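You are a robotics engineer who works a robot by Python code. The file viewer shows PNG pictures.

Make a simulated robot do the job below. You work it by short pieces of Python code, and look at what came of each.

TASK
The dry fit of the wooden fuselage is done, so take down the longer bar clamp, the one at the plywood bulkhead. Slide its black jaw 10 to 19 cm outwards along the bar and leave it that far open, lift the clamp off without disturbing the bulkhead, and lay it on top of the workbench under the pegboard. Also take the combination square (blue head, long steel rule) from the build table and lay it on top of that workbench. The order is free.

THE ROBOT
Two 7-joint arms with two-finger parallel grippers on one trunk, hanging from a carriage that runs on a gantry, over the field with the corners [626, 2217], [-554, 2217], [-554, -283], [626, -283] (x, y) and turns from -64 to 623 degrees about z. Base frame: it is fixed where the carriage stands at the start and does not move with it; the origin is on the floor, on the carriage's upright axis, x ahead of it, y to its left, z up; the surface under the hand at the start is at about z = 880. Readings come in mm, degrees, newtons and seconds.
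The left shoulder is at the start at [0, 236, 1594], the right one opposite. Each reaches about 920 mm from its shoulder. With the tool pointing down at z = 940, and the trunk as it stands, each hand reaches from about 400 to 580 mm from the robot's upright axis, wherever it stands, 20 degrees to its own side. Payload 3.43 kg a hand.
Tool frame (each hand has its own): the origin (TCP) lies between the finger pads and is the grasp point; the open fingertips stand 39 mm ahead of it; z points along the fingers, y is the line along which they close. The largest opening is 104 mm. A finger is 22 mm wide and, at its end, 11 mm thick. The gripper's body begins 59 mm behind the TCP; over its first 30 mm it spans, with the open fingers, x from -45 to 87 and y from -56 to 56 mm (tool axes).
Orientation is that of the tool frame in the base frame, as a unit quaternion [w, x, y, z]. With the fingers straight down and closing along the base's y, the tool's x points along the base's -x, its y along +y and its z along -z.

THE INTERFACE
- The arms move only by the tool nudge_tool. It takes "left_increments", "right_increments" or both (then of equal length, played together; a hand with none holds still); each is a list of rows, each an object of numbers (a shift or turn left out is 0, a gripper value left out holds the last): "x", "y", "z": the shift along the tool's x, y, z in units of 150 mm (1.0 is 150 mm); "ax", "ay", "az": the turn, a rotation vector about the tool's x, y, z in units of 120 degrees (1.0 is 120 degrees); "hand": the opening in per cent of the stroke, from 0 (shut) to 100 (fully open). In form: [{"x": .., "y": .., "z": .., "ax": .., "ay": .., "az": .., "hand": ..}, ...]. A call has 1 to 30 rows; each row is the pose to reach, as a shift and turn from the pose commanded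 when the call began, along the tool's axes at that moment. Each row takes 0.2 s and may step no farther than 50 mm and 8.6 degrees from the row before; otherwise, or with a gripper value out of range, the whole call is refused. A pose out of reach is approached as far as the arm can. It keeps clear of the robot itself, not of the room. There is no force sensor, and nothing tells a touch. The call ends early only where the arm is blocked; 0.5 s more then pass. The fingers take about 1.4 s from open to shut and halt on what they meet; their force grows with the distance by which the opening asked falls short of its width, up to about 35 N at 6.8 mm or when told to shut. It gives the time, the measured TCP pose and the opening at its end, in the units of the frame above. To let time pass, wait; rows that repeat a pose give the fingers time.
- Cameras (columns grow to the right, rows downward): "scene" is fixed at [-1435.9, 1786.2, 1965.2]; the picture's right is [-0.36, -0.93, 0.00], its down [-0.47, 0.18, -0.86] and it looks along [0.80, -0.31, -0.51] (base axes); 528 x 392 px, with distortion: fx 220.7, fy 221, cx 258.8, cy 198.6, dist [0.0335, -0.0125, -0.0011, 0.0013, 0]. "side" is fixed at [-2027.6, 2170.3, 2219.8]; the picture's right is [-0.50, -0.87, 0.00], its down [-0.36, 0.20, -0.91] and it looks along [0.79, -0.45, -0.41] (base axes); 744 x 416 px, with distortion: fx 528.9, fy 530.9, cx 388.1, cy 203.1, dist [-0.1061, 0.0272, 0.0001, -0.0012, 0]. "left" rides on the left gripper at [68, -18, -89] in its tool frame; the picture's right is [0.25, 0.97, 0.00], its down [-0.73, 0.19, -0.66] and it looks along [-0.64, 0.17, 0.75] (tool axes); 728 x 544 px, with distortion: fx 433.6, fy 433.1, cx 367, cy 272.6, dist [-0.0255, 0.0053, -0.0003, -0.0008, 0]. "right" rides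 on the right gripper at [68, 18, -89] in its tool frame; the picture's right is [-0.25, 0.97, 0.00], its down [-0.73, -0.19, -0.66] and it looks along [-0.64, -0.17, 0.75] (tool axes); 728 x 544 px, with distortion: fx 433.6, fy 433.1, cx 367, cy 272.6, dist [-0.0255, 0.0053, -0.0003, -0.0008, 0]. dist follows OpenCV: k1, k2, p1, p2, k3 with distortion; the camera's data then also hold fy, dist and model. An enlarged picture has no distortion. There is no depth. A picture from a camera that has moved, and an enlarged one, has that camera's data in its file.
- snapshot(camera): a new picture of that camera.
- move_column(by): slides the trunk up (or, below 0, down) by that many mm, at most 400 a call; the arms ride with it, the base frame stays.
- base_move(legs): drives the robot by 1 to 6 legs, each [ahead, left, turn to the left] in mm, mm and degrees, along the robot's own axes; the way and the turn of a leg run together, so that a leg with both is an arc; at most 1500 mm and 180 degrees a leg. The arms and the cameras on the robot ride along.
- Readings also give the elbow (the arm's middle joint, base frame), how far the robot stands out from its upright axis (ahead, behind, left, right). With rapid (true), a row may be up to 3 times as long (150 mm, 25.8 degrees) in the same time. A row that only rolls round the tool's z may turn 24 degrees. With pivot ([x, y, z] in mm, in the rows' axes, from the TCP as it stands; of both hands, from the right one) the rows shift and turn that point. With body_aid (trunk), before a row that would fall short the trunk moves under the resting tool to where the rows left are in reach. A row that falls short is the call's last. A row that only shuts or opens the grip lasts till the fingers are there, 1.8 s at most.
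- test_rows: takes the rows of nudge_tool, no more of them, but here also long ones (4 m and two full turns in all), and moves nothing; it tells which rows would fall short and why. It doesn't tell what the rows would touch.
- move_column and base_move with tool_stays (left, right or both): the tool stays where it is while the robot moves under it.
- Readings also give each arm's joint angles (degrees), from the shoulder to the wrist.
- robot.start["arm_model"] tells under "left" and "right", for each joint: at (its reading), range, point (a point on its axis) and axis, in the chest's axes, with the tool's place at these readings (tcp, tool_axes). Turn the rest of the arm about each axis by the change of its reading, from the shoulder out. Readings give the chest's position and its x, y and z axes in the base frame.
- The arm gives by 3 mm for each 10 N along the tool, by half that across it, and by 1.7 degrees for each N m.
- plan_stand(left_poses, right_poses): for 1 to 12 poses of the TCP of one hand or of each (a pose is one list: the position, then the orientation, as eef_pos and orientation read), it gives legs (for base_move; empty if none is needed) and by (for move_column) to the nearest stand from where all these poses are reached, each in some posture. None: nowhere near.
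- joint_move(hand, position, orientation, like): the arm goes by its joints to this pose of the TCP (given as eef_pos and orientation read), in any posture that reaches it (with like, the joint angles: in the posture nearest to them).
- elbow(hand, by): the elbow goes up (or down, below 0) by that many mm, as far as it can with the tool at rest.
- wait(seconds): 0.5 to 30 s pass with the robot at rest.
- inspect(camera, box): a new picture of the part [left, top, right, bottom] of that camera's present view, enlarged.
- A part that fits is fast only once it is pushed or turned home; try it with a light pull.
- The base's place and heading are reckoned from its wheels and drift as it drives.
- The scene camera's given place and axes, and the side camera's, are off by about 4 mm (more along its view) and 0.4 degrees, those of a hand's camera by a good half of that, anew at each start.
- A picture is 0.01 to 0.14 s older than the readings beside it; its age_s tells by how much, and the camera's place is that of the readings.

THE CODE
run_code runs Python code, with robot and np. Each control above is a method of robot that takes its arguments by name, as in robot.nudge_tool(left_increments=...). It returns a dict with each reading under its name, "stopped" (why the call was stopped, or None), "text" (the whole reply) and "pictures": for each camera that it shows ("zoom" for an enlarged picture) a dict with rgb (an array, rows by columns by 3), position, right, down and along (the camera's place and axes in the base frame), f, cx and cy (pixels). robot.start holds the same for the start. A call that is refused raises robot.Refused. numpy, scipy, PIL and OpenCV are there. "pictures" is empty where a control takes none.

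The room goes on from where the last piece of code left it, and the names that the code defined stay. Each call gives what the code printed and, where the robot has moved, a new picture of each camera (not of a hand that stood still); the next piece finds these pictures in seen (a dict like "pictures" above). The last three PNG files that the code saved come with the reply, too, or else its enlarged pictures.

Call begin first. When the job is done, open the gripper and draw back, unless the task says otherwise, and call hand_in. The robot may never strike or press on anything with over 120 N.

Request:
begin()

```text
The code runs in /workdir/runs/start0.
time_s: 0.0
left_eef_pos: [329.3, -26.4, 1000.9]
left_orientation: [0.001, 0.0, 1.0, 0.0]
left_width: 103.9
left_joint angles: [-38.7, -9.1, 22.9, 71.0, 31.8, -102.3, 70.5]
left_elbow: [38.0, 206.7, 1285.0]
right_eef_pos: [622.3, -235.1, 1703.4]
right_orientation: [0.0, 0.0, 1.0, 0.0]
right_width: 103.9
right_joint angles: [0.0, 118.6, -3.6, 3.0, 105.8, 163.9, 105.8]
right_elbow: [268.7, -235.2, 1772.8]
trunk travel left (down, up): [-607.0, 33.0]
robot x, y, heading: [0.2, 0.5, -0.1]
stands out: [680.0, 102.0, 336.0, 307.0]
chest position: [-0.1, -0.2, 1593.7]
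chest axes: [[1.0, 0.0, 0.0], [0.0, 1.0, 0.0], [0.0, 0.0, 1.0]]
at 0 s; pictures: scene, right, left, side
```

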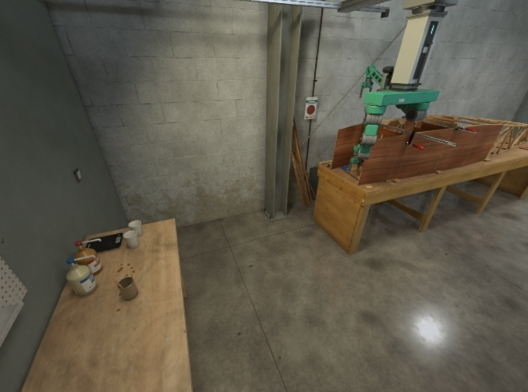

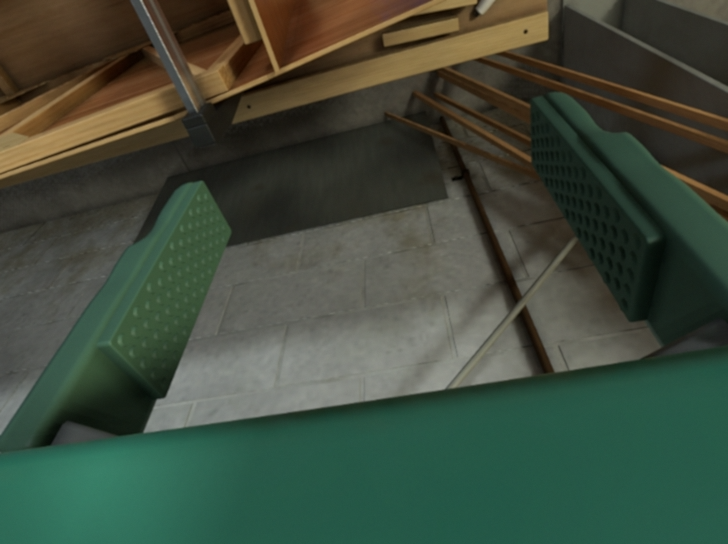

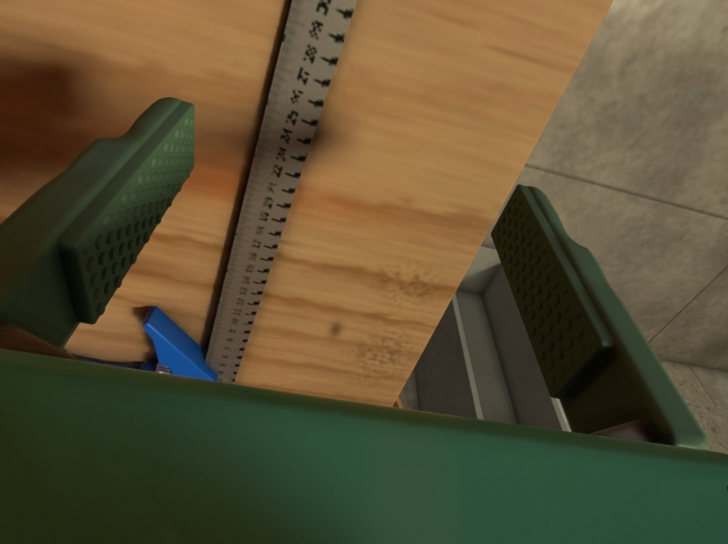

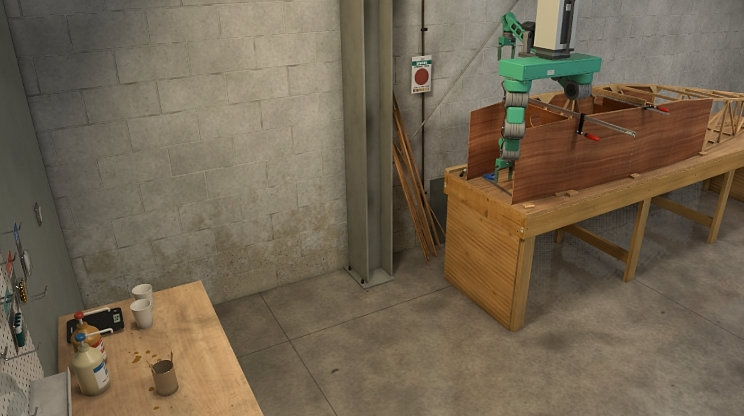

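```python
import json
from PIL import Image
print(robot.start.keys())
print(robot.start["arm_model"])
def save(p,name):
    Image.fromarray(np.asarray(p['rgb']).astype(np.uint8)).save(name)
r=robot.inspect(camera="side",box=[500,60,680,170]); save(r['pictures']['zoom'],'a.png'); z1=r['pictures']['zoom']
print({k:v for k,v in z1.items() if k!='rgb'}, z1['rgb'].shape)
r=robot.inspect(camera="scene",box=[370,95,490,175]); save(r['pictures']['zoom'],'b.png'); z2=r['pictures']['zoom']
r=robot.inspect(camera="side",box=[440,130,570,230]); save(r['pictures']['zoom'],'c.png'); z3=r['pictures']['zoom']
print(r['text'])
```

```text
dict_keys(['stopped', 'text', 'time_s', 'left_eef_pos', 'left_orientation', 'left_width', 'left_joint angles', 'left_elbow', 'right_eef_pos', 'right_orientation', 'right_width', 'right_joint angles', 'right_elbow', 'trunk travel left (down, up)', 'robot x, y, heading', 'stands out', 'chest position', 'chest axes', 'pictures', 'arm_model'])
{'left': {'at': [-38.68, -9.14, 22.94, 71.03, 31.84, -102.3, 70.52], 'range': [[-107.0, 107.0], [-66.0, 124.0], [-26.0, 95.0], [2.0, 147.0], [-164.0, 164.0], [-164.0, 164.0], [-172.0, 172.0]], 'point': [[0.0, 235.9, 102.8], [0.0, 235.9, 0.0], [-20.1, 252.0, -159.6], [38.5, 205.1, -307.7], [129.5, 132.2, -356.0], [328.6, -27.2, -379.1], [328.6, -27.2, -449.1]], 'axis': [[0.0, 0.0, 1.0], [-0.6249, -0.7807, 0.0], [-0.6249, -0.7807, 0.0], [-0.6249, -0.7807, 0.0], [-0.7775, 0.6224, 0.0903], [-0.8164, -0.2887, 0.5002], [0.0, 0.0001, 1.0]], 'slides': [False, False, False, False, False, False, False], 'tcp': [328.6, -27.2, -593.6], 'tool_axes': [[-1.0, 0.0, 0.0], [0.0, 1.0, -0.0001], [0.0, -0.0001, -1.0]]}, 'right': {'at': [0.0, 118.64, -3.57, 2.97, 105.82, 163.87, 105.82], 'range': [[-107.0, 107.0], [-66.0, 124.0], [-26.0,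 95.0], [2.0, 147.0], [-164.0, 164.0], [-164.0, 164.0], [-172.0, 172.0]], 'point': [[0.0, -235.9, 102.8], [0.0, -235.9, 0.0], [141.9, -235.9, 77.5], [272.5, -235.9, 180.1], [396.5, -235.9, 203.6], [622.5, -235.9, 324.0], [622.5, -235.9, 254.0]], 'axis': [[0.0, 0.0, -1.0], [0.0, -1.0, 0.0], [0.0, -1.0, 0.0], [0.0, -1.0, 0.0], [0.8826, 0.0, 0.4702], [0.8332, 0.2361, -0.5001], [0.0001, 0.0, -1.0]], 'slides': [False, False, False, False, False, False, False], 'tcp': [622.5, -235.9, 109.5], 'tool_axes': [[-1.0, 0.0, -0.0001], [0.0, 1.0, 0.0], [0.0001, 0.0, -1.0]]}}
{'position': array([-2027.6,  2170.3,  2219.8]), 'right': array([-0.4977, -0.8674,  0.    ]), 'down': array([-0.3562,  0.2044, -0.9118]), 'along': array([ 0.7908, -0.4538, -0.4107]), 'f': 1909.4, 'cx': -381.0, 'cy': 536.5, 'age_s': 0.104} (417, 744, 3)
4.12 times; it has an f, cx and cy of its own
at 0 s; pictures: a.png, b.png, c.png
```

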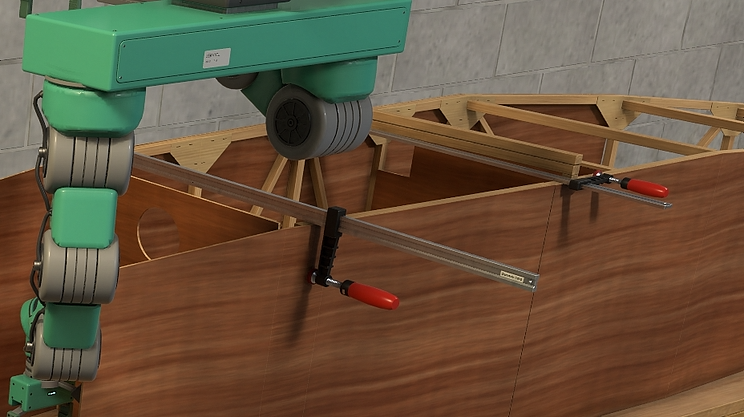

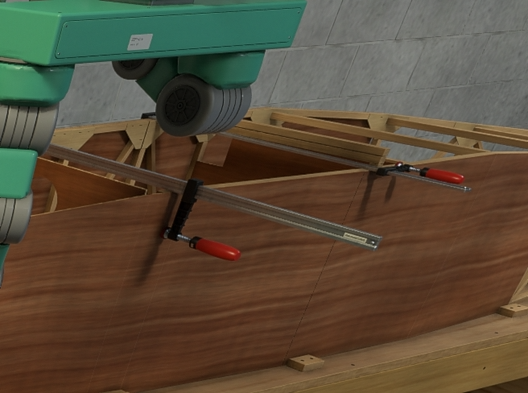

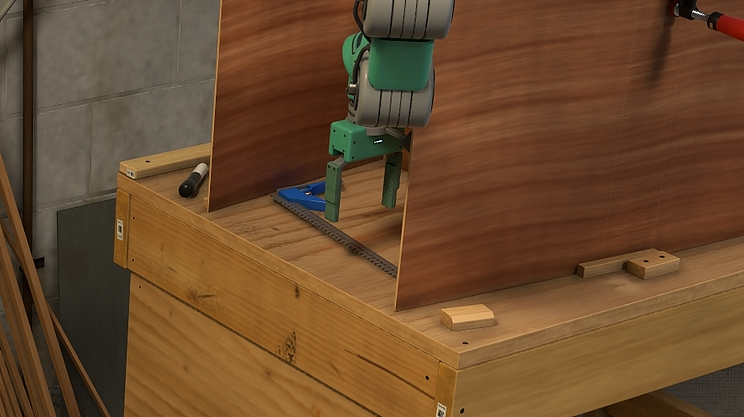

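```python
import cv2
from scipy.spatial.transform import Rotation as Rot
np.set_printoptions(precision=1,suppress=True)
def ray(p,u,v):
    if 'dist' in p and p['dist'] is not None:
        K=np.array([[p['f'],0,p['cx']],[0,p.get('fy',p['f']),p['cy']],[0,0,1.]])
        x,y=cv2.undistortPointsIter(np.array([[[u,v]]],float),K,np.array(p['dist'],float),None,None,(3,100,1e-9))[0,0]
    else:
        x=(u-p['cx'])/p['f']; y=(v-p['cy'])/p.get('fy',p['f'])
    d=x*np.array(p['right'])+y*np.array(p['down'])+np.array(p['along'])
    return np.array(p['position'],float),d/np.linalg.norm(d)
def proj(p,X):
    X=np.array(X,float)-np.array(p['position'])
    c=np.array([X@np.array(p['right']),X@np.array(p['down']),X@np.array(p['along'])])
    if 'dist' in p and p['dist'] is not None:
        K=np.array([[p['f'],0,p['cx']],[0,p.get('fy',p['f']),p['cy']],[0,0,1.]])
        return cv2.projectPoints(c.reshape(1,1,3),np.zeros(3),np.zeros(3),K,np.array(p['dist'],float))[0].ravel()
    return np.array([p['cx']+p['f']*c[0]/c[2],p['cy']+p.get('fy',p['f'])*c[1]/c[2]])
def tri(*obs):
    A=np.zeros((3,3));b=np.zeros(3);rs=[]
    for p,u,v in obs:
        o,d=ray(p,u,v);M=np.eye(3)-np.outer(d,d);A+=M;b+=M@o;rs.append((o,M))
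    X=np.linalg.solve(A,b)
    return X,[round(float(np.linalg.norm(M@(X-o))),1) for o,M in rs]
def hit(p,u,v,val,ax=2):
    o,d=ray(p,u,v);return o+d*(val-o[ax])/d[ax]
S=robot.start['pictures']
print({k:v for k,v in S['left'].items() if k!='rgb'})
print('bar end',tri((z1,536,283),(z2,381,242)))
print('handle end',tri((z1,399,303),(z2,241,254)))
print('jaw top',tri((z1,337,210),(z2,195,182)))
print('pad',tri((z1,314,279),(z2,169,234)))
print('clamp2 end',tri((z1,671,205),(z2,469,189)))
print('clamp2 handle',tri((z1,668,192),(z2,465,178)))
for uv in [(275,198),(397,276),(278,191),(325,182),(460,352),(120,175),(396,311),(208,211)]:
    print(uv,hit(z3,*uv,880))
for uv in [(290,0),(357,0),(207,365),(236,380),(155,307),(143,325),(612,0),(396,405)]:
    print(uv,hit(S['left'],*uv,880))
for uv in [(175,219),(192,391),(66,240),(25,391)]:
    print(uv,hit(S['scene'],*uv,880))
print(tri((S['scene'],175,219),(S['side'],201,281)))
```

```text
{'position': array([ 260.7,  -44.3, 1087.9]), 'right': array([-0.3,  1. ,  0. ]), 'down': array([0.7, 0.2, 0.7]), 'along': array([ 0.6,  0.2, -0.8]), 'f': 433.6, 'cx': 367.0, 'cy': 272.6, 'fy': 433.1, 'dist': array([-0.,  0., -0., -0.,  0.]), 'model': 'radial', 'age_s': 0.113}
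bar end (array([-375.3, -304. , 1423.3]), [2.2, 2.2])
handle end (array([-141.7, -318.1, 1329.1]), [3.1, 3.1])
jaw top (array([   3.4, -320.1, 1441.4]), [0.2, 0.2])
pad (array([ -20.8, -261.1, 1343.7]), [1.7, 1.7])
clamp2 end (array([-167.5, -939.4, 1409.2]), [1.0, 1.0])
clamp2 handle (array([-134.3, -976.7, 1420.6]), [2.0, 2.0])
(275, 198) [604.4 -97.3 880. ]
(397, 276) [252.5 -50.3 880. ]
(278, 191) [ 627.3 -122.4  880. ]
(325, 182) [ 620.6 -219.3  880. ]
(460, 352) [  0.7  57.8 880. ]
(120, 175) [822.6  65.2 880. ]
(396, 311) [154.   40.3 880. ]
(208, 211) [613.4  36.4 880. ]
(290, 0) [299.1 -67.  880. ]
(357, 0) [292.1 -40.2 880. ]
(207, 365) [560.3 -95.7 880. ]
(236, 380) [574.8 -72.5 880. ]
(155, 307) [ 502.7 -131.5  880. ]
(143, 325) [ 524.1 -141.   880. ]
(612, 0) [264.8  62.1 880. ]
(396, 405) [577.1  64.4 880. ]
(175, 219) [ 224.  1888.8  880. ]
(192, 391) [-994.6 1893.   880. ]
(66, 240) [ 238.8 2635.7  880. ]
(25, 391) [-759.6 2498.4  880. ]
(array([ 257.2, 1890.8,  857.8]), [0.4, 0.4])
at 0 s; pictures: none, as the robot has not moved
```

```python
ST={k:v for k,v in robot.start.items()}
def upd(r):
    for k,v in r.items():
        if k not in('pictures','text'): ST[k]=v
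    return r
def q2R(q): return Rot.from_quat([q[1],q[2],q[3],q[0]]).as_matrix()
def R2q(R):
    q=Rot.from_matrix(R).as_quat(); return [float(q[3]),float(q[0]),float(q[1]),float(q[2])]
def pose(h): return np.array(ST[h+'_eef_pos'],float),q2R(ST[h+'_orientation'])
def Rzy(z,y):
    z=np.array(z,float);z/=np.linalg.norm(z);y=np.array(y,float);y=y-z*(y@z);y/=np.linalg.norm(y)
    return np.column_stack([np.cross(y,z),y,z])
def RR(ax,deg): 
    a={'x':[1,0,0],'y':[0,1,0],'z':[0,0,1]}.get(ax,ax) if isinstance(ax,str) else ax
    a=np.array(a,float);return Rot.from_rotvec(a/np.linalg.norm(a)*np.radians(deg)).as_matrix()
def mkrow(p0,R0,p,R,hand=None):
    d=R0.T@(np.array(p,float)-p0)/150; a=np.degrees(Rot.from_matrix(R0.T@R).as_rotvec())/120
    row=dict(x=float(d[0]),y=float(d[1]),z=float(d[2]),ax=float(a[0]),ay=float(a[1]),az=float(a[2]))
    if hand is not None: row['hand']=float(hand)
    return row
def interp(p0,R0,p,R,n):
    rv=Rot.from_matrix(R0.T@R).as_rotvec()
    return [(p0+(np.array(p,float)-p0)*t,R0@Rot.from_rotvec(rv*t).as_matrix()) for t in np.arange(1,n+1)/n]
def nsteps(p0,R0,p,R,step,astep):
    return max(1,int(np.ceil(max(np.linalg.norm(np.array(p,float)-p0)/step,np.degrees(Rot.from_matrix(R0.T@R).magnitude())/astep))))
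def show():
    for h in('left','right'):
        p,R=pose(h);print(h,p,'z',np.round(R[:,2],2).tolist(),'y',np.round(R[:,1],2).tolist(),'w',ST[h+'_width'],'q',ST[h+'_joint angles'],'elb',ST[h+'_elbow'])
    print('base',ST['robot x, y, heading'],'chest',ST['chest position'],'out',ST['stands out'],'t',ST['time_s'],'stopped',ST['stopped'])
def test(h,p,R=None):
    p0,R0=pose(h); R=R0 if R is None else R
    r=robot.test_rows(**{h+'_increments':[mkrow(p0,R0,p,R)]}); print(r['text']); return r
def go(h,p,R=None,step=35,astep=7,hand=None,**kw):
    p0,R0=pose(h); R=R0 if R is None else R
    n=nsteps(p0,R0,p,R,step,astep); path=interp(p0,R0,p,R,n)
    while path:
        p0,R0=pose(h); ch,path=path[:30],path[30:]
        r=upd(robot.nudge_tool(**{h+'_increments':[mkrow(p0,R0,a,b,hand) for a,b in ch]},**kw))
        if r['stopped']: print('STOPPED',r['stopped']); print(r['text']); break
    return r
def grip(h,v,n=2): return upd(robot.nudge_tool(**{h+'_increments':[{'hand':float(v)}]*n}))
AM=robot.start['arm_model']
def fk(h,q):
    m=AM[h];R=np.eye(3);t=np.zeros(3);pts=[]
    for i in range(7):
        P=np.array(m['point'][i]);a=np.array(m['axis'][i]);pts.append(R@P+t)
        Ri=RR(a,q[i]-m['at'][i]); t=R@(P-Ri@P)+t; R=R@Ri
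    return np.array(pts),R@np.array(m['tcp'])+t,R@np.array(m['tool_axes']).T
print(fk('left',ST['left_joint angles']))
r=robot.inspect(camera="right",box=[60,0,360,200]); save(r['pictures']['zoom'],'a.png'); z4=r['pictures']['zoom']
r=robot.inspect(camera="scene",box=[0,200,230,392]); save(r['pictures']['zoom'],'b.png'); z5=r['pictures']['zoom']
r=robot.inspect(camera="side",box=[450,0,744,210]); save(r['pictures']['zoom'],'c.png'); z6=r['pictures']['zoom']
print(tri((S['right'],200,125),(S['right'],200,125.1)) if 0 else [hit(S['right'],197,120,z) for z in (1350,1400,1450)])
```

```text
(array([[   0. ,  235.9,  102.8],
       [   0. ,  235.9,    0. ],
       [ -20. ,  251.9, -159.6],
       [  38.6,  205. , -307.7],
       [ 129.5,  132.1, -356.1],
       [ 328.6,  -27.4, -379.3],
       [ 328.6,  -27.3, -449.3]]), array([ 328.6,  -27.2, -593.8]), array([[-1.,  0.,  0.],
       [ 0.,  1.,  0.],
       [-0.,  0., -1.]]))
[array([ 680.2, -433.2, 1350. ]), array([ 666.1, -408.8, 1400. ]), array([ 652. , -384.4, 1450. ])]
at 0 s; pictures: a.png, b.png, c.png
```

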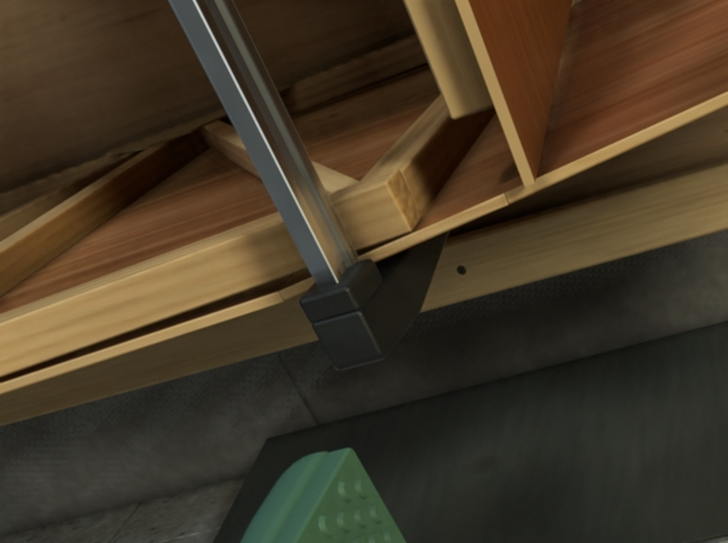

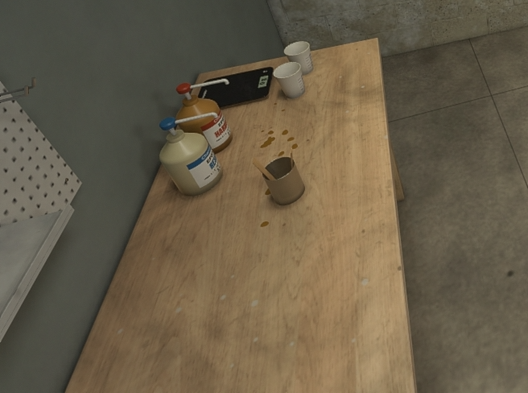

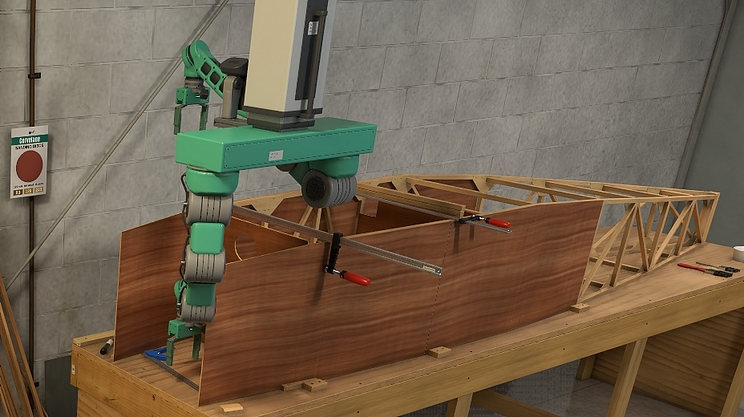

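```python
for uv in [(346,270),(364,289),(393,281),(215,305),(516,332),(445,278),(428,262)]:
    print(uv,hit(S['side'],*uv,0))
for nm,uv in [('cup brown',(288,197)),('cup w',(292,95)),('bottle',(200,188)),('bottle2',(215,148)),('front far',(378,38)),('front near',(414,391)),('back near',(66,391)),('back far',(199,74))]:
    print(nm,hit(z5,*uv,860))
r=upd(robot.base_move(legs=[[0,100,0]])); show(); print(r['pictures'].keys())
```

```text
(346, 270) [1288.4  655.6    0. ]
(364, 289) [975.3 656.3   0. ]
(393, 281) [962.2 410.8   0. ]
(215, 305) [1318.2 1694.2    0. ]
(516, 332) [ 4.2 16.3  0. ]
(445, 278) [796.   37.9   0. ]
(428, 262) [1065.7   17.3    0. ]
cup brown [-430.1 2166.5  860. ]
cup w [  14.  2193.4  860. ]
bottle [-308.9 2398.3  860. ]
bottle2 [-160.2 2391.4  860. ]
front far [ 263.3 1892.2  860. ]
front near [-991.4 1897.1  860. ]
back near [-745.7 2525.   860. ]
back far [ 265.2 2525.8  860. ]
left [328.1  74.1 999.8] z [0.0, 0.0, -1.0] y [0.0, 1.0, 0.0] w 103.9 q [-38.6, -9.2, 22.9, 71.1, 31.9, -102.3, 70.4] elb [38.7, 304.8, 1284.9]
right [ 621.6 -136.4 1702.7] z [0.0, 0.0, -1.0] y [0.0, 1.0, 0.0] w 103.9 q [-0.1, 118.6, -3.6, 3.0, 105.8, 163.8, 105.8] elb [273.1, -138.3, 1771.0]
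base [0.7, 99.8, -0.3] chest [0.5, 101.9, 1593.3] out [680.0, 102.0, 337.0, 306.0] t 1.0 stopped None
dict_keys([])
at 1 s; pictures: scene, right, left, side
```

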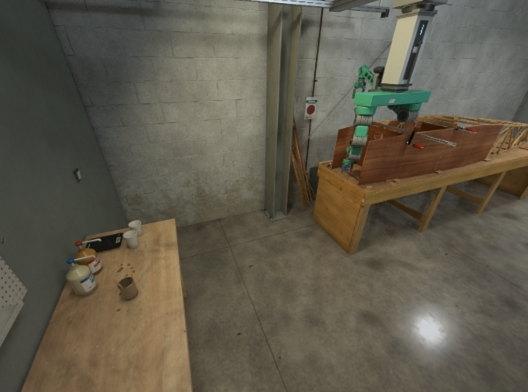

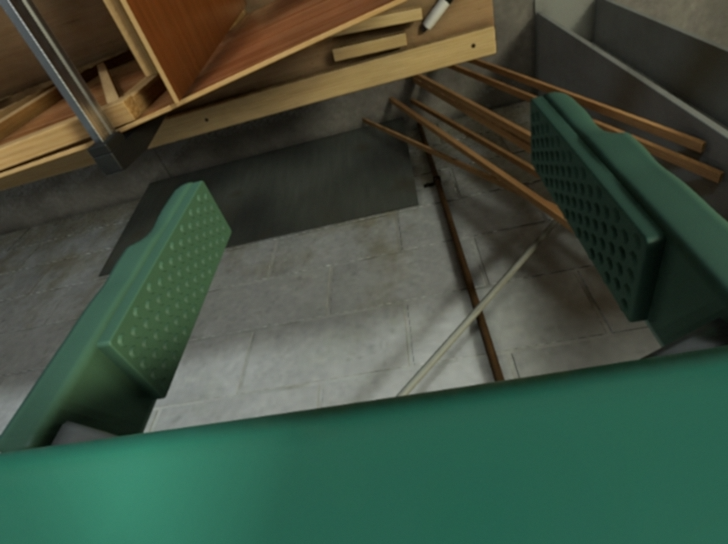

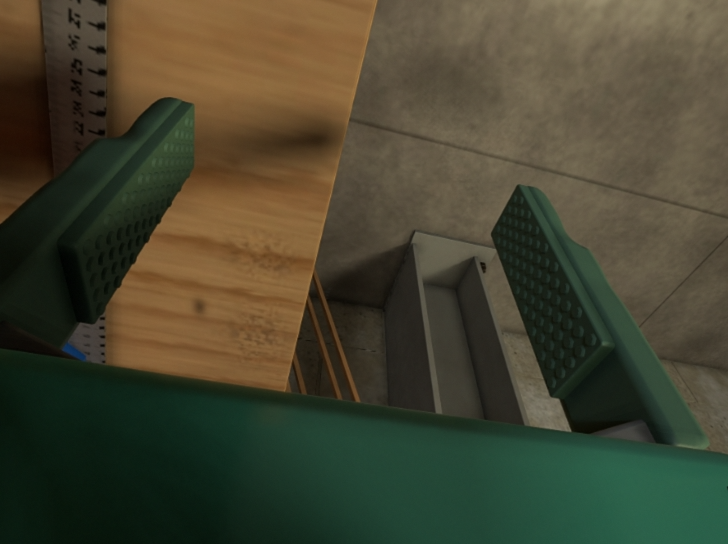

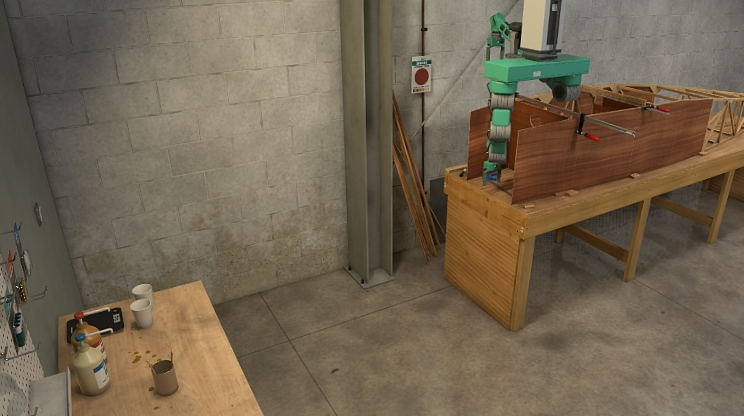

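```python
P1=dict(seen)
print('bulk corner',tri((S['right'],277,72),(P1['right'],178,105)))
print('fixed jaw',tri((S['right'],196,146),(P1['right'],106,175)))
print('fixed jaw2',tri((S['right'],183,121),(P1['right'],88,150)))
print('screw',tri((S['right'],248,106),(P1['right'],207,120)))
print('knot',tri((S['left'],336,329),(P1['left'],199,306)))
r=upd(robot.base_move(legs=[[0,450,0]])); show()
```

```text
bulk corner (array([ 647.5, -322.4, 1395.2]), [0.7, 0.7])
fixed jaw (array([ 682.8, -411.8, 1420.5]), [0.8, 0.8])
fixed jaw2 (array([ 656.7, -409.4, 1423.8]), [0.4, 0.4])
screw (array([ 816.6, -547. ,  871.2]), [1.0, 1.0])
knot (array([503.7,  -4.8, 870.5]), [0.1, 0.1])
left [ 330.9  522.5 1000. ] z [0.0, 0.0, -1.0] y [0.0, 1.0, 0.0] w 103.9 q [-38.7, -9.1, 22.9, 71.0, 31.9, -102.3, 70.5] elb [38.6, 757.6, 1286.1]
right [ 623.7  313.7 1703.7] z [0.0, 0.0, -1.0] y [0.01, 1.0, 0.0] w 103.9 q [0.0, 118.6, -3.6, 3.0, 105.8, 163.9, 105.8] elb [274.2, 313.5, 1773.4]
base [4.9, 548.6, -0.3] chest [2.3, 551.6, 1593.0] out [680.0, 102.0, 335.0, 307.0] t 3.8 stopped None
at 4 s; pictures: scene, right, left, side
```

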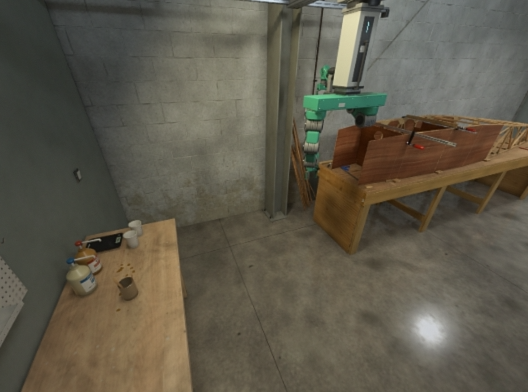

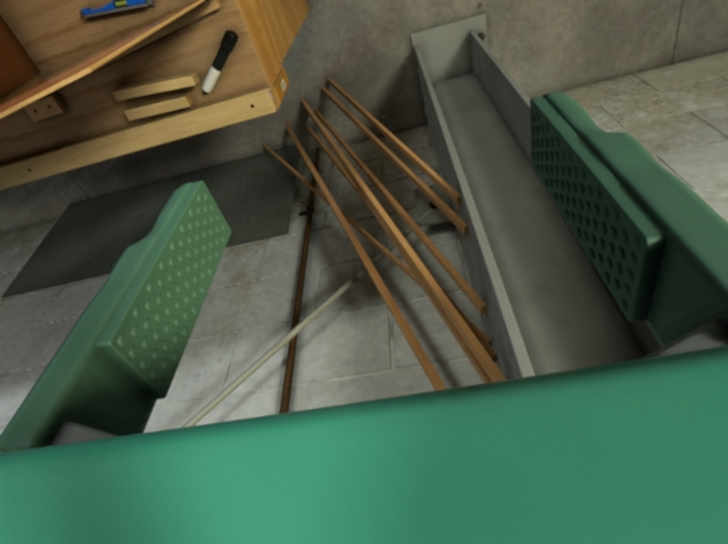

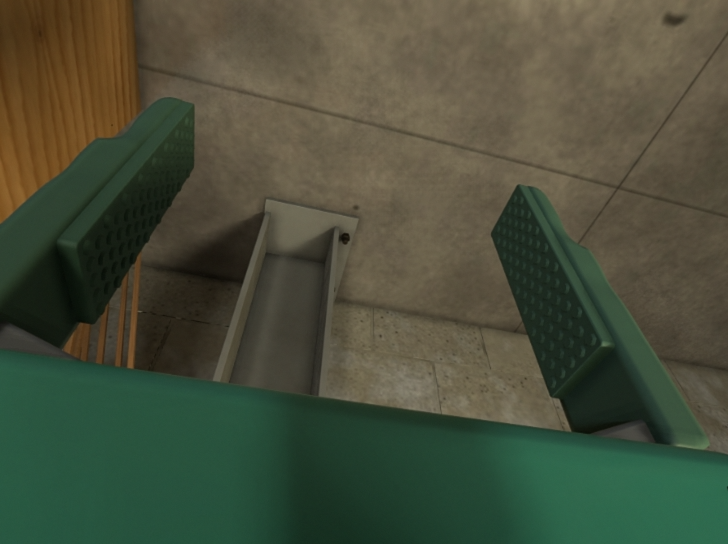

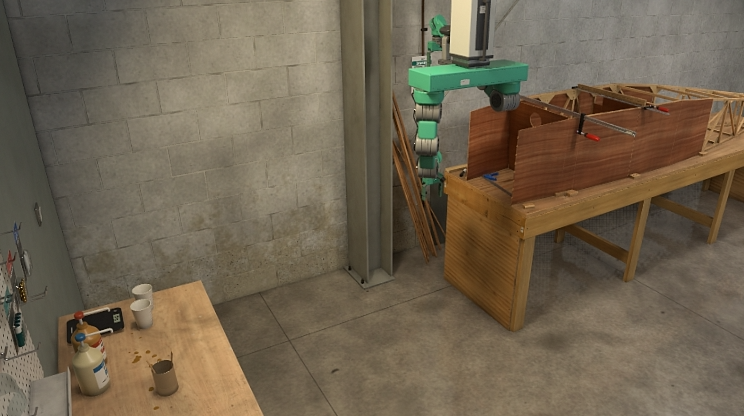

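```python
print('bar end',hit(z1,536,283,-410,1),'jawtop',hit(z1,337,210,-410,1),'handle',hit(z1,399,303,-410,1),'pad',hit(z1,314,279,-410,1))
r=upd(robot.base_move(legs=[[0,400,0],[0,0,135],[0,0,135]])); show()
```

```text
bar end [-305.3 -410.  1387.1] jawtop [  76.6 -410.  1413.1] handle [ -73.2 -410.  1293.2] pad [ 101.4 -410.  1288.4]
left [ -62.2  620.5 1000.4] z [-0.0, -0.0, -1.0] y [0.99, -0.12, -0.0] w 103.9 q [-38.7, -9.1, 22.9, 71.0, 31.8, -102.3, 70.5] elb [200.8, 883.5, 1286.2]
right [-304.3  353.5 1703.4] z [0.0, 0.0, -1.0] y [0.99, -0.12, 0.0] w 103.9 q [0.0, 118.6, -3.5, 3.0, 105.8, 163.9, 105.8] elb [-262.8, 701.2, 1775.7]
base [6.5, 942.1, -96.7] chest [4.3, 943.7, 1594.4] out [680.0, 102.0, 336.0, 307.0] t 17.2 stopped None
at 17 s; pictures: scene, right, left, side
```

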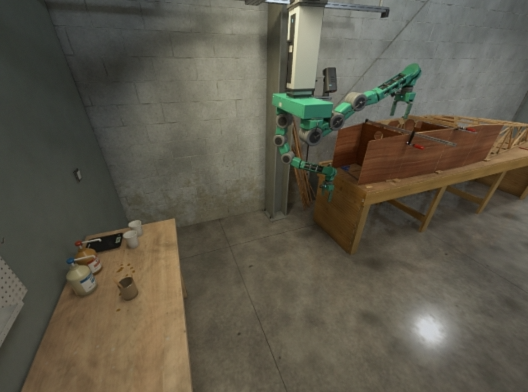

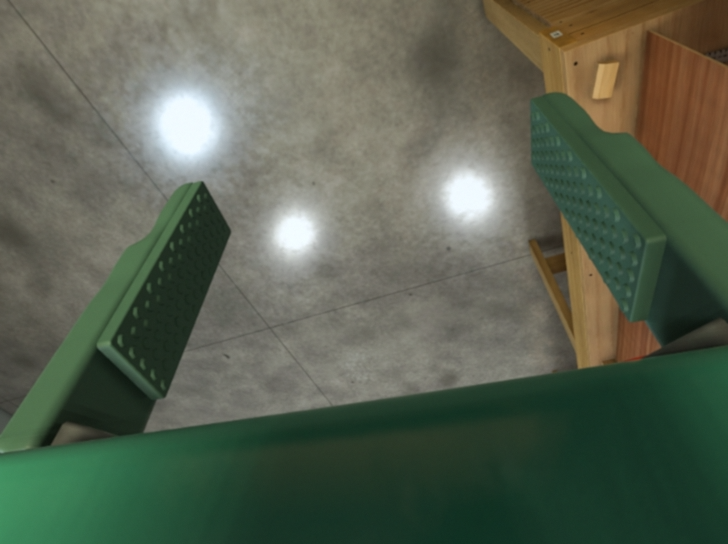

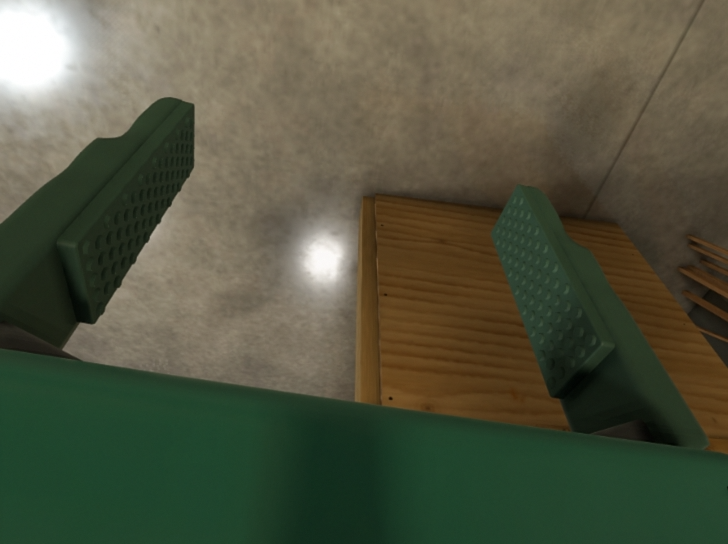

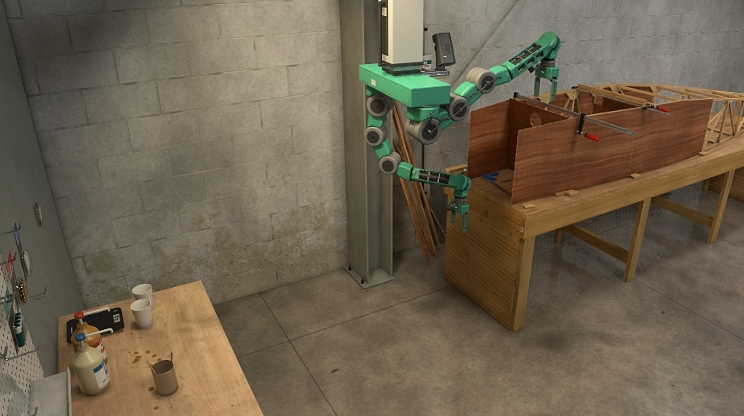

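```python
from scipy.optimize import least_squares
def chestT():
    return np.array(ST['chest position'],float),np.array(ST['chest axes'],float).T
def ik(h,p,R,c,head,q0=None,n=12,seed=0):
    Rc=RR('z',head); pl=Rc.T@(np.array(p,float)-np.array(c,float)); Rl=Rc.T@R
    rg=np.array(AM[h]['range']); rs=np.random.RandomState(seed); out=[]
    for i in range(n):
        qi=np.clip(np.array(q0,float),rg[:,0]+1.1,rg[:,1]-1.1) if (q0 is not None and i==0) else rs.uniform(rg[:,0]+2,rg[:,1]-2)
        def f(q):
            pts,t,Rt=fk(h,q); return np.r_[t-pl,200*Rot.from_matrix(Rl.T@Rt).as_rotvec(),0.02*(q[2]-0.33*q[3])]
        s=least_squares(f,qi,bounds=(rg[:,0]+1,rg[:,1]-1),max_nfev=60)
        if np.linalg.norm(s.fun[:6])<1.5 and not any(np.abs(s.x-o[0]).max()<8 for o in out):
            out.append((s.x,(Rc@fk(h,s.x)[0].T).T+np.array(c,float)))
    return out
r=upd(robot.base_move(legs=[[0,0,6.8]])); show()
Rdown=Rzy([0,0,-1],[1,0,0]); print(Rdown)
test('left',[200,440,1110],Rdown)
```

```text
left [ -62.2  620.5 1000.4] z [-0.0, -0.0, -1.0] y [0.99, -0.12, -0.0] w 103.9 q [-38.7, -9.1, 22.9, 71.0, 31.8, -102.3, 70.5] elb [200.8, 883.5, 1286.2]
right [-304.2  353.5 1703.4] z [0.0, 0.0, -1.0] y [0.99, -0.12, 0.0] w 103.9 q [0.0, 118.6, -3.6, 3.0, 105.8, 163.9, 105.8] elb [-262.8, 701.2, 1775.7]
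base [6.5, 942.1, -96.7] chest [4.3, 943.7, 1594.4] out [680.0, 102.0, 336.0, 307.0] t 17.9 stopped None
[[-0.  1.  0.]
 [ 1.  0.  0.]
 [ 0.  0. -1.]]
every row is in reach
at 18 s; pictures: scene, side
```

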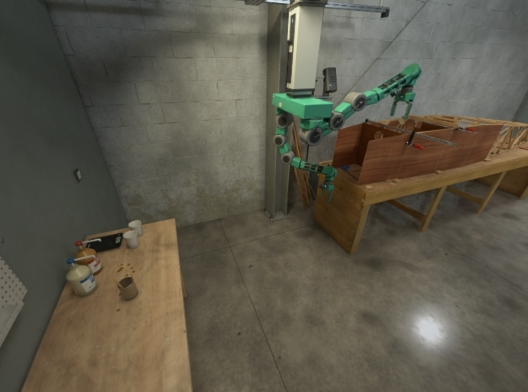

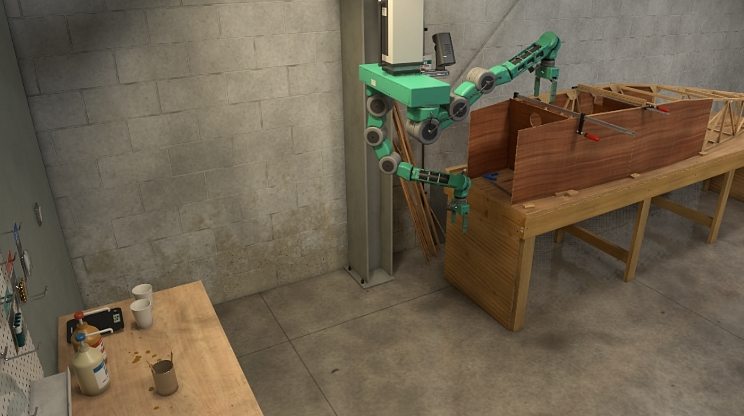

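```python
print(r['text'])
```

```text
time_s: 17.9
left_eef_pos: [-62.2, 620.5, 1000.4]
left_orientation: [0.0, 0.748, 0.664, -0.001]
left_width: 103.9
left_joint angles: [-38.7, -9.1, 22.9, 71.0, 31.8, -102.3, 70.5]
left_elbow: [200.8, 883.5, 1286.2]
right_eef_pos: [-304.2, 353.5, 1703.4]
right_orientation: [0.0, 0.748, 0.664, 0.0]
right_width: 103.9
right_joint angles: [0.0, 118.6, -3.6, 3.0, 105.8, 163.9, 105.8]
right_elbow: [-262.8, 701.2, 1775.7]
trunk travel left (down, up): [-607.0, 33.0]
robot x, y, heading: [6.5, 942.1, -96.7]
stands out: [680.0, 102.0, 336.0, 307.0]
chest position: [4.3, 943.7, 1594.4]
chest axes: [[-0.1181, -0.993, 0.0], [0.993, -0.1181, 0.0], [0.0, 0.0, 1.0]]
cut short: leg 1
at 18 s; pictures: none, as the robot has not moved
```

```python
def bm(legs,**kw):
    r=upd(robot.base_move(legs=legs,**kw))
    print(legs,'->',ST['robot x, y, heading'],r['stopped'],[l for l in r['text'].split('\n') if not l.startswith(('left_','right_','time','trunk','robot x','stands','chest','at '))]); return r
bm([[0,0,15]])
bm([[0,0,-10]])
bm([[0,50,0]])
```

```text
[[0, 0, 15]] -> [6.5, 942.1, -96.7] None ['cut short: leg 1']
[[0, 0, -10]] -> [0.6, 944.3, -106.6] None []
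[[0, 50, 0]] -> [53.9, 929.2, -106.4] None []
at 21 s; pictures: scene, right, left, side
```

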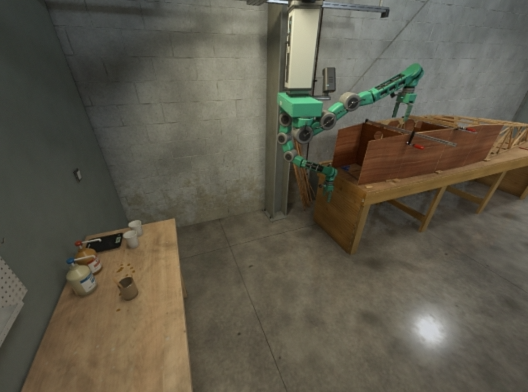

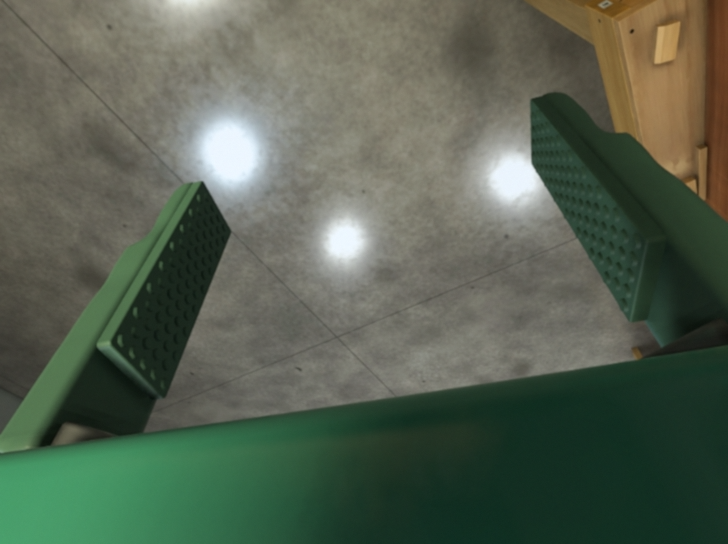

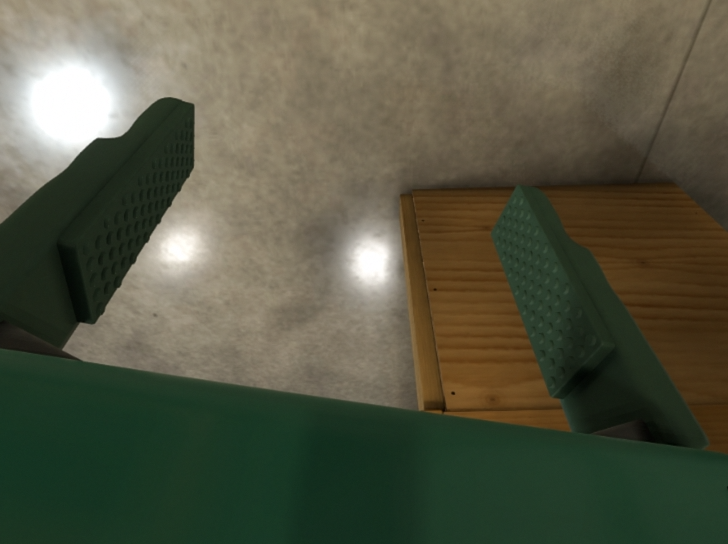

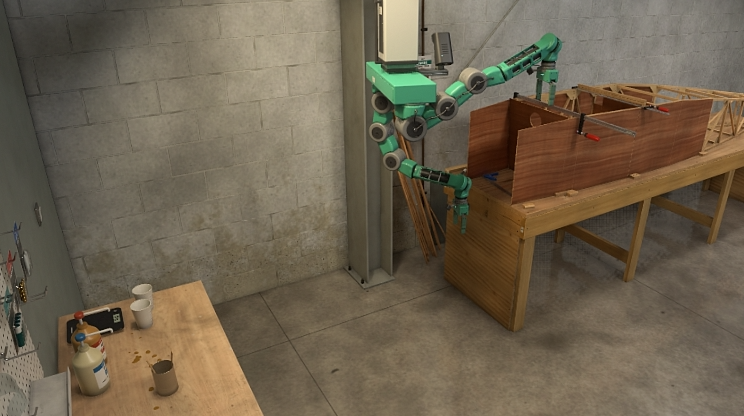

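```python
def goto(x,y,head=None,**kw):
    bx,by,bh=ST['robot x, y, heading']; d=RR('z',bh).T@np.array([x-bx,y-by,0])
    legs=[]
    if np.hypot(*d[:2])>3:
        n=int(np.ceil(np.hypot(*d[:2])/1450)); legs+=[[float(d[0]/n),float(d[1]/n),0]]*n
    if head is not None: legs.append([0,0,float((head-bh+180)%360-180)])
    return bm(legs,**kw)
bm([[0,0,8]])
go('left',[230,410,1110],Rdown); show()
goto(230,640); show()
```

```text
[[0, 0, 8]] -> [55.4, 930.8, -98.8] None []
left [ 229.1  409.3 1110.4] z [-0.0, 0.0, -1.0] y [1.0, -0.0, -0.0] w 103.9 q [2.1, -1.4, 31.2, 68.1, 41.7, -121.1, 47.9] elb [274.4, 784.8, 1312.0]
right [-274.5  348.6 1702.7] z [0.0, -0.0, -1.0] y [0.99, -0.15, 0.0] w 103.9 q [0.0, 118.6, -3.5, 2.9, 105.9, 163.8, 105.9] elb [-222.6, 696.7, 1774.9]
base [55.5, 930.8, -98.8] chest [52.3, 930.0, 1594.1] out [680.0, 94.0, 320.0, 307.0] t 25.0 stopped None
[[260.6807848930929, 216.9341337538217, 0]] -> [231.4, 644.3, -98.3] None []
left [ 412.4  127.2 1110.8] z [-0.0, -0.0, -1.0] y [1.0, 0.0, -0.0] w 103.9 q [2.0, -1.4, 31.2, 68.1, 41.7, -121.1, 48.0] elb [454.8, 501.4, 1312.6]
right [ -88.2   61.5 1703.5] z [0.0, 0.0, -1.0] y [0.99, -0.14, 0.0] w 103.9 q [0.0, 118.6, -3.5, 2.9, 105.8, 163.8, 105.9] elb [-38.0, 407.0, 1774.0]
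base [231.4, 644.3, -98.3] chest [232.7, 644.5, 1594.3] out [680.0, 94.0, 320.0, 307.0] t 27.3 stopped None
at 27 s; pictures: scene, right, left, side
```

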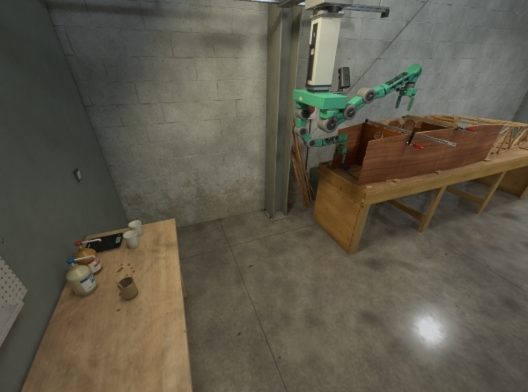

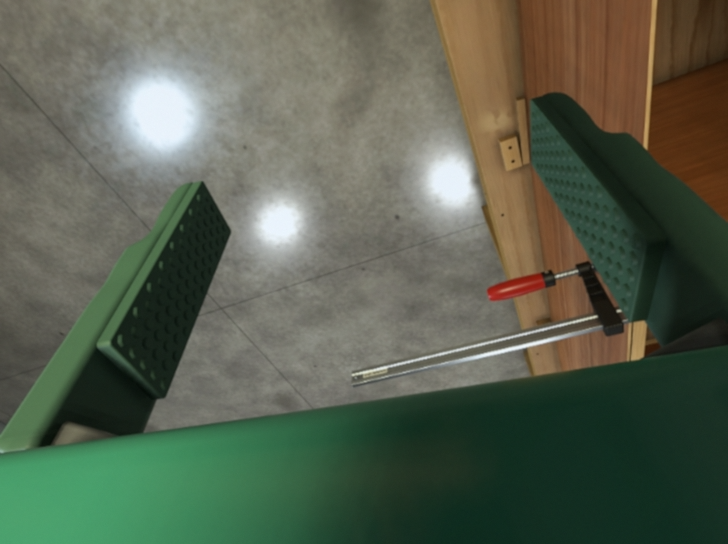

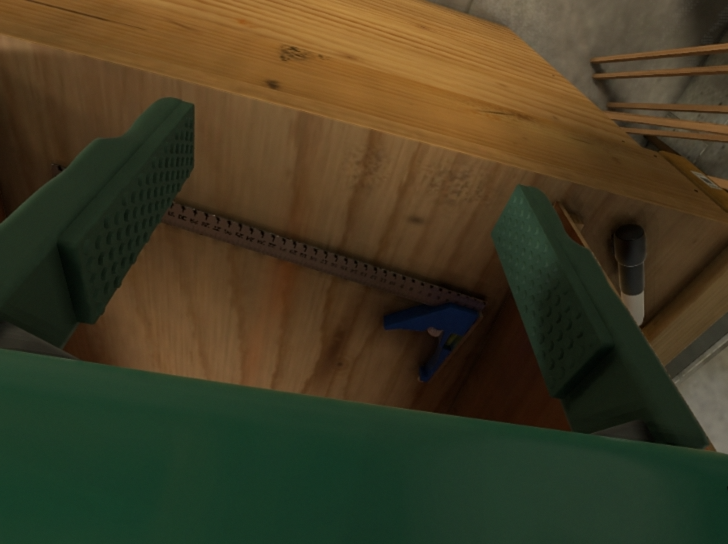

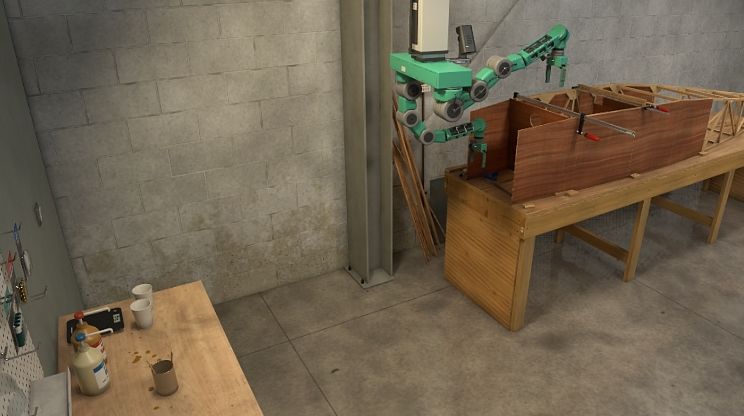

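```python
P2=dict(seen)
def zoom(cam,box,name,gain=None):
    z=robot.inspect(camera=cam,box=[int(b) for b in box])['pictures']['zoom']
    im=np.asarray(z['rgb']).astype(float)
    if gain: im=255*(im/255)**gain
    Image.fromarray(im.clip(0,255).astype(np.uint8)).save(name); return z
za=zoom('left',[350,260,530,395],'a.png',0.6)
zb=zoom('right',[470,230,670,380],'b.png',0.7)
for uv in [(484,300),(481,314),(58,165),(414,219),(385,323),(423,380),(557,203)]:
    print(uv,hit(P2['left'],*uv,875))
go('left',[500,10,1040],Rdown); show()
zc=zoom('left',[200,130,560,400],'c.png',0.6)
```

```text
(484, 300) [594.4 -84.2 875. ]
(481, 314) [ 600.4 -104.5  875. ]
(58, 165) [190.4 -32.2 875. ]
(414, 219) [490.4  -7.  875. ]
(385, 323) [ 504.3 -145.2  875. ]
(423, 380) [ 581.  -234.7  875. ]
(557, 203) [605.3  41.5 875. ]
left [ 503.8    9.2 1040.9] z [-0.0, -0.0, -1.0] y [1.0, 0.0, -0.0] w 103.9 q [11.8, 40.1, 5.8, 30.1, 27.0, -90.6, 23.4] elb [482.2, 364.7, 1382.7]
right [ -89.1   62.5 1702.5] z [0.0, 0.0, -1.0] y [0.99, -0.14, 0.0] w 103.9 q [0.0, 118.6, -3.5, 2.9, 105.9, 163.8, 105.9] elb [-39.1, 405.5, 1774.6]
base [231.7, 643.9, -98.3] chest [232.0, 643.7, 1594.1] out [680.0, 94.0, 426.0, 307.0] t 28.8 stopped None
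at 29 s; pictures: scene, left, side, a.png, b.png, c.png
```

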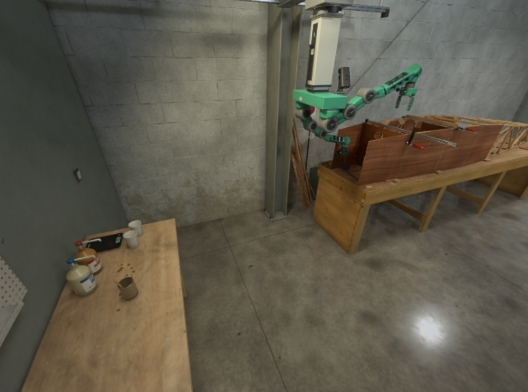

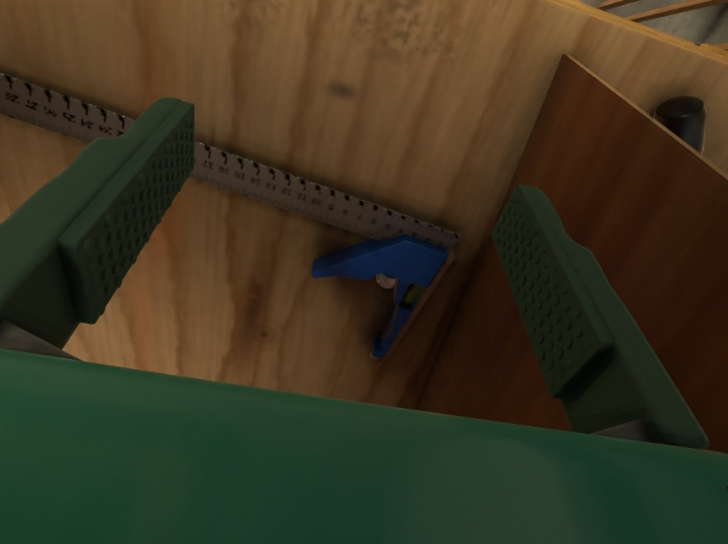

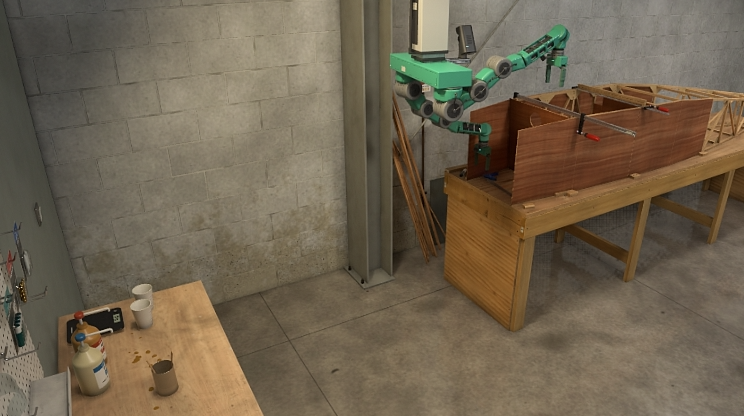

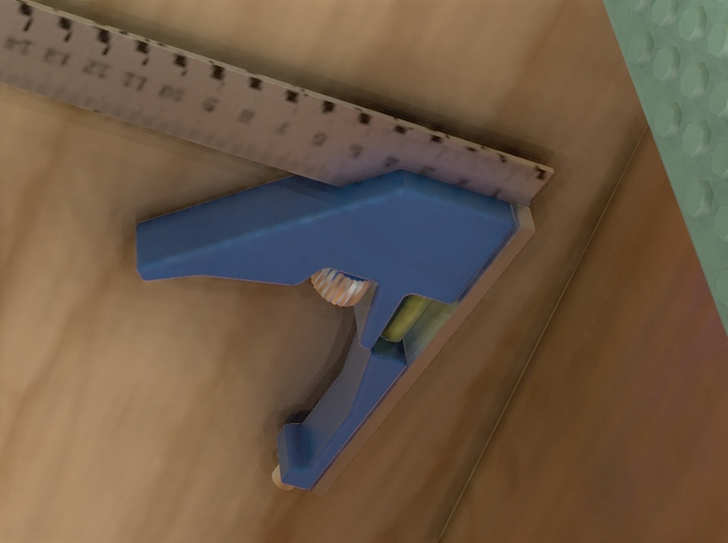

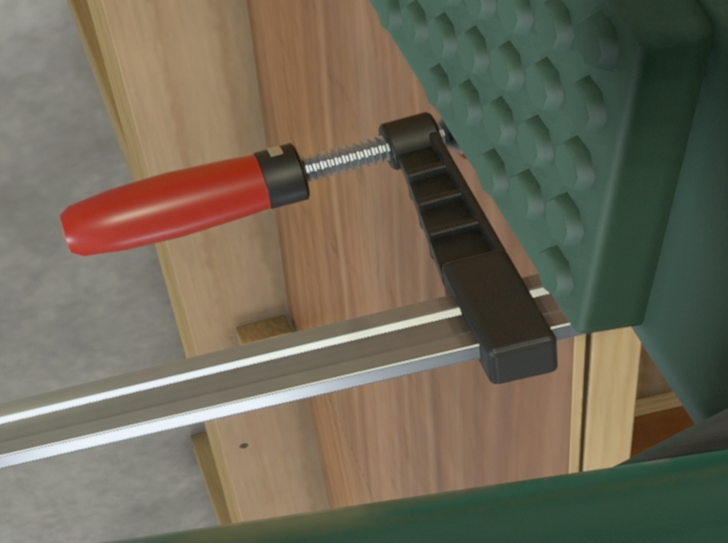

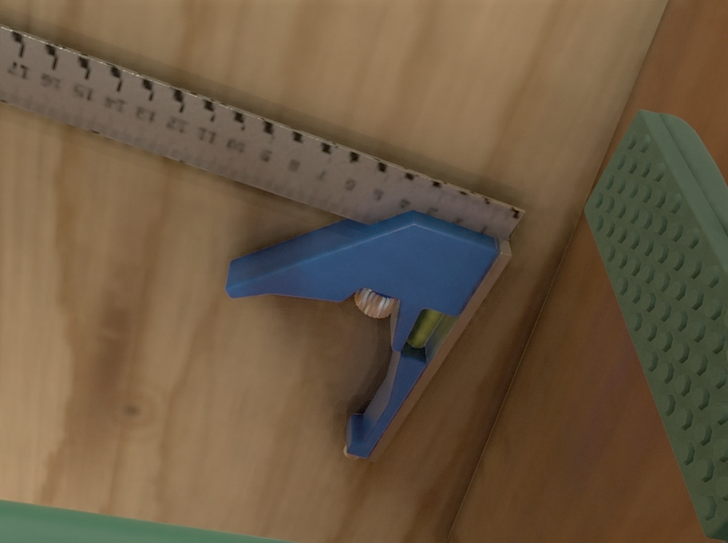

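```python
P3=dict(seen)
print('rule corner',tri((za,553,169),(zc,524,212)))
print('head apex',tri((za,403,171),(zc,413,212)))
print('head 90 corner',tri((za,530,208),(zc,508,241)))
print('mitre tip top',tri((za,142,279),(zc,230,296)))
print('mitre tip bottom',tri((za,137,223),(zc,229,262)))
print('stock tip',tri((za,318,494),(zc,370,461)))
print('knot',tri((P2['left'],414,219),(P3['left'],340,90)))
print('panel corner',tri((P2['left'],557,203),(P3['left'],565,54)))
for uv in [(0,73),(0,111),(200,143),(192,177),(400,213),(360,236)]:
    print(uv,hit(P3['left'],*uv,880))
for uv in [(666,0),(450,540)]: print('panel foot',hit(zc,*uv,872))
```

```text
rule corner (array([594.3, -78.5, 883.6]), [0.3, 0.3])
head apex (array([556.3, -87.1, 885.8]), [0.3, 0.3])
head 90 corner (array([591.3, -88.2, 889. ]), [0.4, 0.4])
mitre tip top (array([ 501.7, -136.9,  891.9]), [0.7, 0.7])
mitre tip bottom (array([ 499.6, -134.2,  875.3]), [0.0, 0.0])
stock tip (array([ 575.1, -205. ,  900.7]), [0.2, 0.2])
knot (array([492. ,  -8.6, 871.4]), [0.8, 0.8])
panel corner (array([602.8,  43.9, 879.8]), [0.6, 0.6])
(0, 73) [309.4 -43.3 880. ]
(0, 111) [303.6 -66.5 880. ]
(200, 143) [417.3 -57.3 880. ]
(192, 177) [412.6 -82.2 880. ]
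(400, 213) [549.1 -74.  880. ]
(360, 236) [527.7 -99.6 880. ]
panel foot [610.   -0.7 872. ]
panel foot [ 645.5 -293.2  872. ]
at 29 s; pictures: none, as the robot has not moved
```

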